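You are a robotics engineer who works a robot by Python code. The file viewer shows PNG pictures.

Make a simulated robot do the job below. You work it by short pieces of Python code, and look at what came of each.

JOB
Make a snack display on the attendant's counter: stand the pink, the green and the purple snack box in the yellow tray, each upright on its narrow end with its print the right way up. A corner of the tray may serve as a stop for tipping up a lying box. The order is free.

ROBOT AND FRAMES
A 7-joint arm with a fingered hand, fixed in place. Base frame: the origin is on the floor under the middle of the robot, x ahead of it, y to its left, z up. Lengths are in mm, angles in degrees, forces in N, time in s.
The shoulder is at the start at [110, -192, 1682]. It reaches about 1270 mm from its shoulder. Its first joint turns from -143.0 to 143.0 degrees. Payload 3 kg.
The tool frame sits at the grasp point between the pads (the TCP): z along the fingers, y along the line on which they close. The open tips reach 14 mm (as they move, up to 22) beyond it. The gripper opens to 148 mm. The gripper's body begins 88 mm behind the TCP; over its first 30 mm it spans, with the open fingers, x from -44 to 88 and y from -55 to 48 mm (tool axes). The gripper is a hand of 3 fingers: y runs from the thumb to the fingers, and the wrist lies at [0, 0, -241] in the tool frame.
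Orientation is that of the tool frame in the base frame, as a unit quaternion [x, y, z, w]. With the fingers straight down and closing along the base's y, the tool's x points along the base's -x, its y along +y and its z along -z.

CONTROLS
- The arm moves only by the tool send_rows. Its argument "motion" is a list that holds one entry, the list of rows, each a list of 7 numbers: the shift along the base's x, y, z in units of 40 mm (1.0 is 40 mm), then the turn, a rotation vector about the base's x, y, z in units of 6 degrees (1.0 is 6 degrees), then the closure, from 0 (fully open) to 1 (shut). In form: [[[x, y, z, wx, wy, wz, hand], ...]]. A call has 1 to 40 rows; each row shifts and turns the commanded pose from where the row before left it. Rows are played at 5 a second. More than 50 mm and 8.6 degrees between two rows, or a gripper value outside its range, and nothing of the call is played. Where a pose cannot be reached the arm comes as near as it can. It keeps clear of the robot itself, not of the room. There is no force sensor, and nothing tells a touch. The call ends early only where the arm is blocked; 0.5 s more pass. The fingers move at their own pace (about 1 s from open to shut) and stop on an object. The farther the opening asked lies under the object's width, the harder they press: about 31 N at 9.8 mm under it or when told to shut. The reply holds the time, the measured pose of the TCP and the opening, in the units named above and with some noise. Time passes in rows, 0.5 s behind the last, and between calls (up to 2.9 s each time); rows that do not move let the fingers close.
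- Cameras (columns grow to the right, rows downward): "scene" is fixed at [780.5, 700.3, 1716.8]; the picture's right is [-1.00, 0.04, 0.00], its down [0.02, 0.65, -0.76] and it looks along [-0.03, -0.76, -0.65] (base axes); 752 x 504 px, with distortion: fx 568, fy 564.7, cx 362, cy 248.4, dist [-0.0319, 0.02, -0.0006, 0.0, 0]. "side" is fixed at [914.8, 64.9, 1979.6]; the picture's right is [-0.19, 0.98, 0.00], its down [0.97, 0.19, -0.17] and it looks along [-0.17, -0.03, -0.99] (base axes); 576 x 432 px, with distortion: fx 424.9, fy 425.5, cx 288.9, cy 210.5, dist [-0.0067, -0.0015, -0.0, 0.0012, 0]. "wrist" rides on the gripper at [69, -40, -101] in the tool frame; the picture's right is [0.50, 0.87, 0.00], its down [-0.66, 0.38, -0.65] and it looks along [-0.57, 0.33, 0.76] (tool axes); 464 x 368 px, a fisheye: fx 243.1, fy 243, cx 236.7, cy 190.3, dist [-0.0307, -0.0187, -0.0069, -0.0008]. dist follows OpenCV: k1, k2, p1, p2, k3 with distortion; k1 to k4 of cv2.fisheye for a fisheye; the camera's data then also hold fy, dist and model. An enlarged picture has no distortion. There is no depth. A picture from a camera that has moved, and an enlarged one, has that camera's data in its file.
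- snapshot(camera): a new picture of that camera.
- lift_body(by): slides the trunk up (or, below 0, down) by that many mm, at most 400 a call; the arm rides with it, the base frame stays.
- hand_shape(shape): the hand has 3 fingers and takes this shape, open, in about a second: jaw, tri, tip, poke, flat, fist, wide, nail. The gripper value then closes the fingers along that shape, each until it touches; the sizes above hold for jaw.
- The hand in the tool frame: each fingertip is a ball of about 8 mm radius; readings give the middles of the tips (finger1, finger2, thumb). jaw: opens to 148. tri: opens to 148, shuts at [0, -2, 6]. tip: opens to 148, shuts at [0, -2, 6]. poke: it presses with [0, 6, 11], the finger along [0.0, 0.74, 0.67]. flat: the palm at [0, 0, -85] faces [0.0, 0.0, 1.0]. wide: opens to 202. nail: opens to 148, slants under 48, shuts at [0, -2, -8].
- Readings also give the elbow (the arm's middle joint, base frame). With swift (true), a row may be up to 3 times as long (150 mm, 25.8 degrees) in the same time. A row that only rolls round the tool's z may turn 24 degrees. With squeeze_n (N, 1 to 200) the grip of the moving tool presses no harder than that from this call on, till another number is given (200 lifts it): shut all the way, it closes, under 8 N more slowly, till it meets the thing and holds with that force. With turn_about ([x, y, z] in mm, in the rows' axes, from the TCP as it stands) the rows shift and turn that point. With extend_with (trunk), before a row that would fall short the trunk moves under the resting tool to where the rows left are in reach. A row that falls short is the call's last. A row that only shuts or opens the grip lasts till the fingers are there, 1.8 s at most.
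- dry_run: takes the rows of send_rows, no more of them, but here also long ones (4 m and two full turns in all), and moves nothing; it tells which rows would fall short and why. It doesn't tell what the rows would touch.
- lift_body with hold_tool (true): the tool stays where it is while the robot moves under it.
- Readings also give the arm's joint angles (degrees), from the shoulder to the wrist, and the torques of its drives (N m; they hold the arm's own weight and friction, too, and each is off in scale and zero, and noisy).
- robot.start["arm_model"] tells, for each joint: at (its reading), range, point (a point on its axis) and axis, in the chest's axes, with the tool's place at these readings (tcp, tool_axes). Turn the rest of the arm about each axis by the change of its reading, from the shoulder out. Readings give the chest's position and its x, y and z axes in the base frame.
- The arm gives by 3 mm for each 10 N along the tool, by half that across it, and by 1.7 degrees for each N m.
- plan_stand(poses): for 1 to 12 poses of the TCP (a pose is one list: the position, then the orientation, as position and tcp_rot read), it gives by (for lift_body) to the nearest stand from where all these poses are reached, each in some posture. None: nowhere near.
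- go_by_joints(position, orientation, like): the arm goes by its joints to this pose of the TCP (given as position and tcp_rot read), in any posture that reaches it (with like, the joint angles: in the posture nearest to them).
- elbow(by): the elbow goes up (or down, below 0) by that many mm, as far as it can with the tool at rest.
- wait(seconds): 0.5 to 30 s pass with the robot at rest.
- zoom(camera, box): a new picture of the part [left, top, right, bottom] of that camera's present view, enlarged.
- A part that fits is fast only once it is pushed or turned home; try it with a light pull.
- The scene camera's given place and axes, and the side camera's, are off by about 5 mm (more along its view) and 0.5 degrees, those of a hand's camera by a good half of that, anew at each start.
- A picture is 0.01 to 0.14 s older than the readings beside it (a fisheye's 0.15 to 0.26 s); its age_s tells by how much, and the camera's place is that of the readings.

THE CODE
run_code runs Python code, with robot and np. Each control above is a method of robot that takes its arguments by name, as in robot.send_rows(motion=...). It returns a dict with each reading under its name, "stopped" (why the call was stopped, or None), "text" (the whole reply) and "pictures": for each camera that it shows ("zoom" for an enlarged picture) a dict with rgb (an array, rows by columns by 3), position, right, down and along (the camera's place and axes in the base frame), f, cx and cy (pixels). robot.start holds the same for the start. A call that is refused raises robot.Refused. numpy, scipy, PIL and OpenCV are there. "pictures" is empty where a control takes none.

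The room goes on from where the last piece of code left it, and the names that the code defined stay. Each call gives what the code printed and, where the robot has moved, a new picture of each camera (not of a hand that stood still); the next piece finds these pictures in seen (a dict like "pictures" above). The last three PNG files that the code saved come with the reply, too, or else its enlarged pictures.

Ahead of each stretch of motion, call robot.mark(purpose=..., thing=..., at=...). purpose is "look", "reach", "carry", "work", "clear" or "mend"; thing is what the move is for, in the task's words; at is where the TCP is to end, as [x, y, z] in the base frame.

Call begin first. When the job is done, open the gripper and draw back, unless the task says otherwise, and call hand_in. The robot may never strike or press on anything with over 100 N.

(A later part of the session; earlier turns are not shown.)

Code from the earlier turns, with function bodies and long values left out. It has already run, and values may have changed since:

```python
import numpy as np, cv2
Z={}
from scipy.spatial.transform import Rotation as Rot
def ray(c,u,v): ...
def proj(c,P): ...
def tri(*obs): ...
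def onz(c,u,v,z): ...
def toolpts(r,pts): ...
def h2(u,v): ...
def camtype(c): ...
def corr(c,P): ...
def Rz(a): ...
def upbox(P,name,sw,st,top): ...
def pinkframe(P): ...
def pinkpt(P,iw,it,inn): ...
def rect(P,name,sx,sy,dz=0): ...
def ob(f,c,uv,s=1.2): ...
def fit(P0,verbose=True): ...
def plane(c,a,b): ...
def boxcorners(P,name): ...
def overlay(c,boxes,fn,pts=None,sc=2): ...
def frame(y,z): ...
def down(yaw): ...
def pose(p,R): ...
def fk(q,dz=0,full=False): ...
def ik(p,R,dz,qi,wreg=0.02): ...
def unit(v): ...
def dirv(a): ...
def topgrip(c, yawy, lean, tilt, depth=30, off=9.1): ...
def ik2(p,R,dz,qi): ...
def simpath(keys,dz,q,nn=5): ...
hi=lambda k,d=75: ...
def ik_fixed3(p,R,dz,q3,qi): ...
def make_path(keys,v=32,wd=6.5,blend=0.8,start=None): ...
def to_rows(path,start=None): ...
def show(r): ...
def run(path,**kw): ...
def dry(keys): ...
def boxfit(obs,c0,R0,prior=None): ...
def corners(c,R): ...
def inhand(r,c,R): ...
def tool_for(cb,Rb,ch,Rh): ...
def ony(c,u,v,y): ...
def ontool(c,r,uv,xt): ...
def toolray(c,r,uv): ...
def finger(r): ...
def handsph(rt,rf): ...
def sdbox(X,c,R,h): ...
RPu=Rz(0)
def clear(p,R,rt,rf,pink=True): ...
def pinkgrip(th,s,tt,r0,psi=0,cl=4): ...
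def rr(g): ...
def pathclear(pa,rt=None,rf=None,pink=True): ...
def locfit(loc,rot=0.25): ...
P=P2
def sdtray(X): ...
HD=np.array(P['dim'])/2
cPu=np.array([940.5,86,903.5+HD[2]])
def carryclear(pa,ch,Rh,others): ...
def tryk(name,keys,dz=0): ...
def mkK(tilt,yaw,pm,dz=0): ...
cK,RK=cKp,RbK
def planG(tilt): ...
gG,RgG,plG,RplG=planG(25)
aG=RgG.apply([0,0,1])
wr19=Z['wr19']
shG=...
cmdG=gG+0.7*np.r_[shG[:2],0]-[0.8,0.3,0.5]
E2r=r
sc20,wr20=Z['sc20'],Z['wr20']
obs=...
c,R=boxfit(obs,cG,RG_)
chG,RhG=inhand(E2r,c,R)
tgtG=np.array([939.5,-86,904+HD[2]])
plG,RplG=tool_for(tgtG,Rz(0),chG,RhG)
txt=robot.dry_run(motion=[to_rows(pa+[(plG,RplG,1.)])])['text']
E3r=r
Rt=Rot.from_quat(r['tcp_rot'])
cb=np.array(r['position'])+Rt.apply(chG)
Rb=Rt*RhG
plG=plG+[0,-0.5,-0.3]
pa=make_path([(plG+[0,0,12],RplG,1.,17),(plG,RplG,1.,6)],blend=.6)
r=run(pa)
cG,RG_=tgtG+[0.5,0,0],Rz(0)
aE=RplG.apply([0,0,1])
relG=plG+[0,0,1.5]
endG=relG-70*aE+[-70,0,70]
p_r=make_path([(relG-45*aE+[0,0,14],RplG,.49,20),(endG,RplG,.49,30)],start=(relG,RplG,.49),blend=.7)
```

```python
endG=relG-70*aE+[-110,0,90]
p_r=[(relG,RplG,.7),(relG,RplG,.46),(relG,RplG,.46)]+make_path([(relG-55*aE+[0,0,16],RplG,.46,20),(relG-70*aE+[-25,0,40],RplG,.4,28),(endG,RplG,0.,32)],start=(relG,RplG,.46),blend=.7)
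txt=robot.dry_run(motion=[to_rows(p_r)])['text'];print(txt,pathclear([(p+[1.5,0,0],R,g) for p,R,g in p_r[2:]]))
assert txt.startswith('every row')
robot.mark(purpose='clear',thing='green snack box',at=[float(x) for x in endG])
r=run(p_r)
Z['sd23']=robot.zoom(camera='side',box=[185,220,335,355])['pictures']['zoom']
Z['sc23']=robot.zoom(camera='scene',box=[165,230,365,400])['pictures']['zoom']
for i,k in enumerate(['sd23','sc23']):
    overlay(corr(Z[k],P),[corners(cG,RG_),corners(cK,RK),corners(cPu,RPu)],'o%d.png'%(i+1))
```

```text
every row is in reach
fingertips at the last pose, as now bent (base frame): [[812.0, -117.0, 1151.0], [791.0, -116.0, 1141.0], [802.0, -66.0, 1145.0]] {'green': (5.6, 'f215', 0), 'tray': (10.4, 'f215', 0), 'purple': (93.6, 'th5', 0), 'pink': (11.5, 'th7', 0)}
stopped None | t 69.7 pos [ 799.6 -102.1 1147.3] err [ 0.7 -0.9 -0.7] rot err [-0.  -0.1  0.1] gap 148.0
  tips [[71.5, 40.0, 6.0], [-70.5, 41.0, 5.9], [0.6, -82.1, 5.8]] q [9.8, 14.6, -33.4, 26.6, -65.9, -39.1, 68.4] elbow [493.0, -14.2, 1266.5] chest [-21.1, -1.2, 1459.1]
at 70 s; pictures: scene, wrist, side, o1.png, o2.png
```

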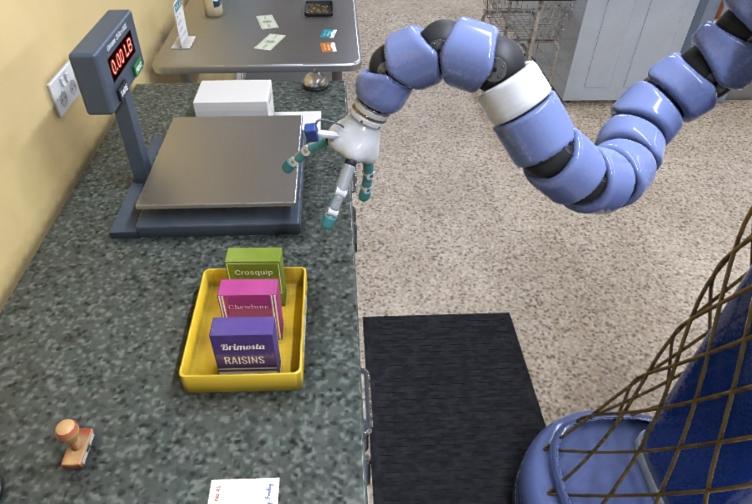

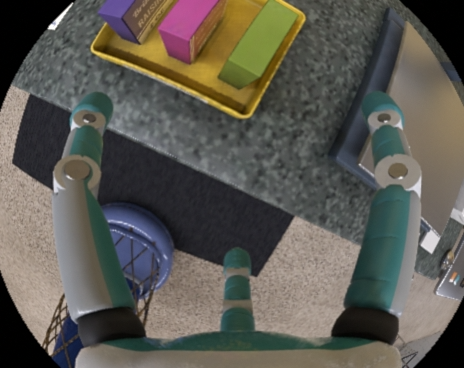

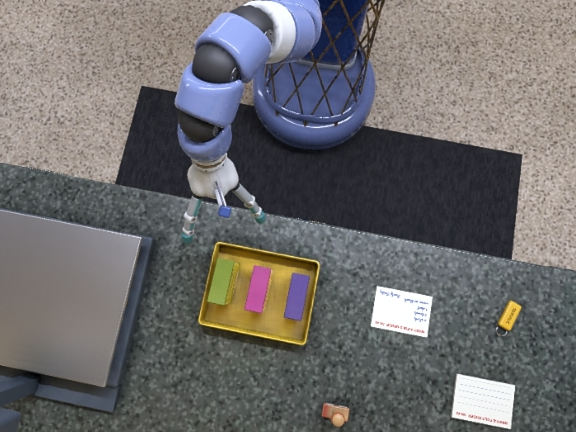

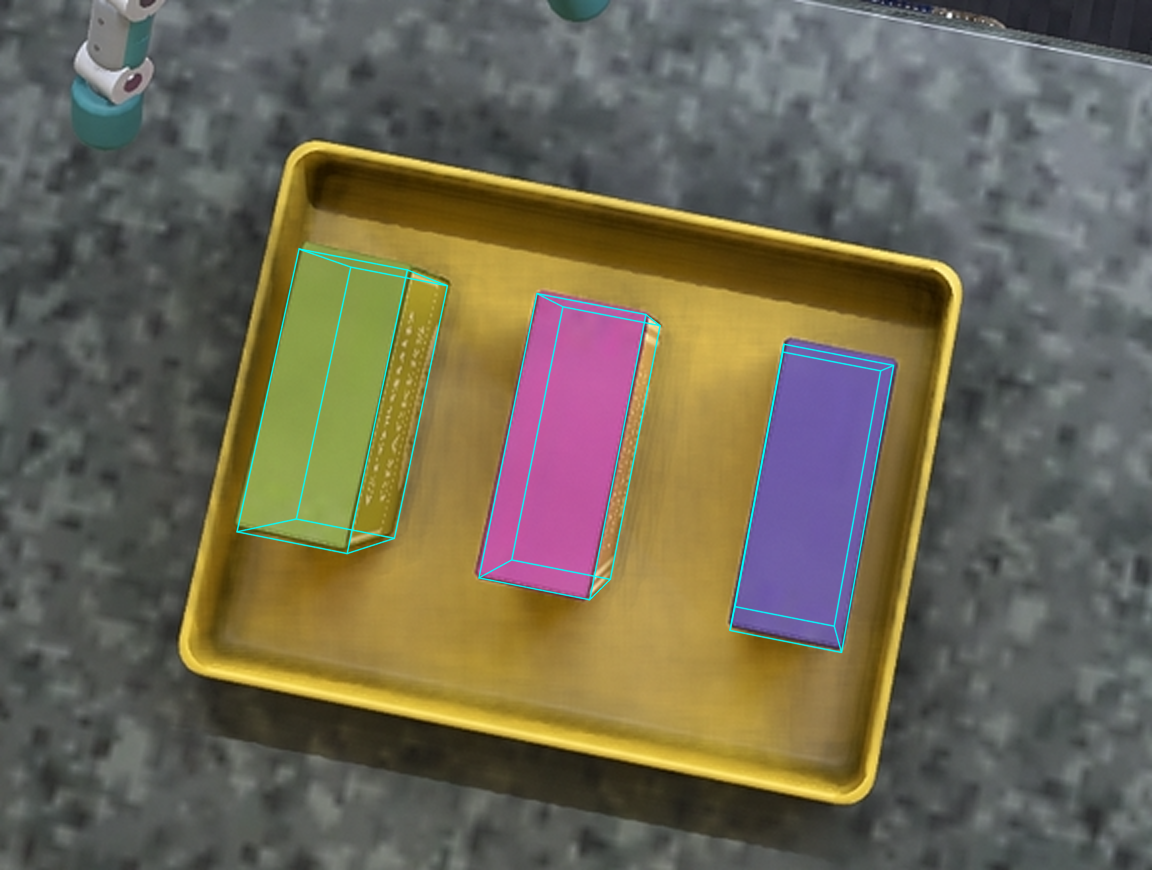

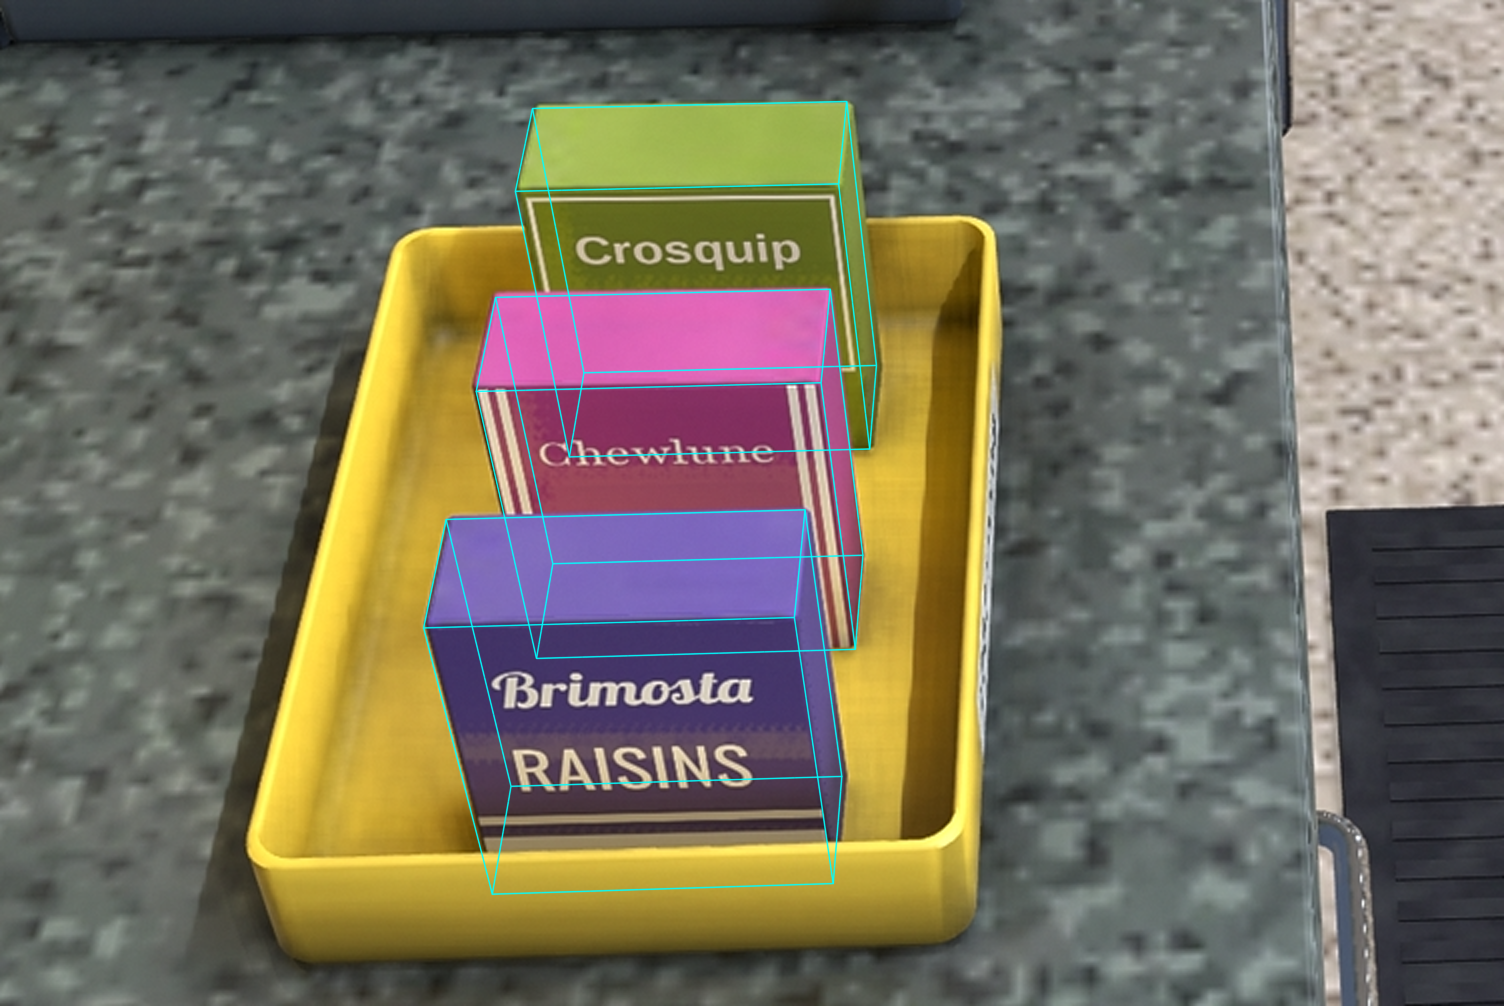

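Request:
hand_in()

```text
Handed in.
```

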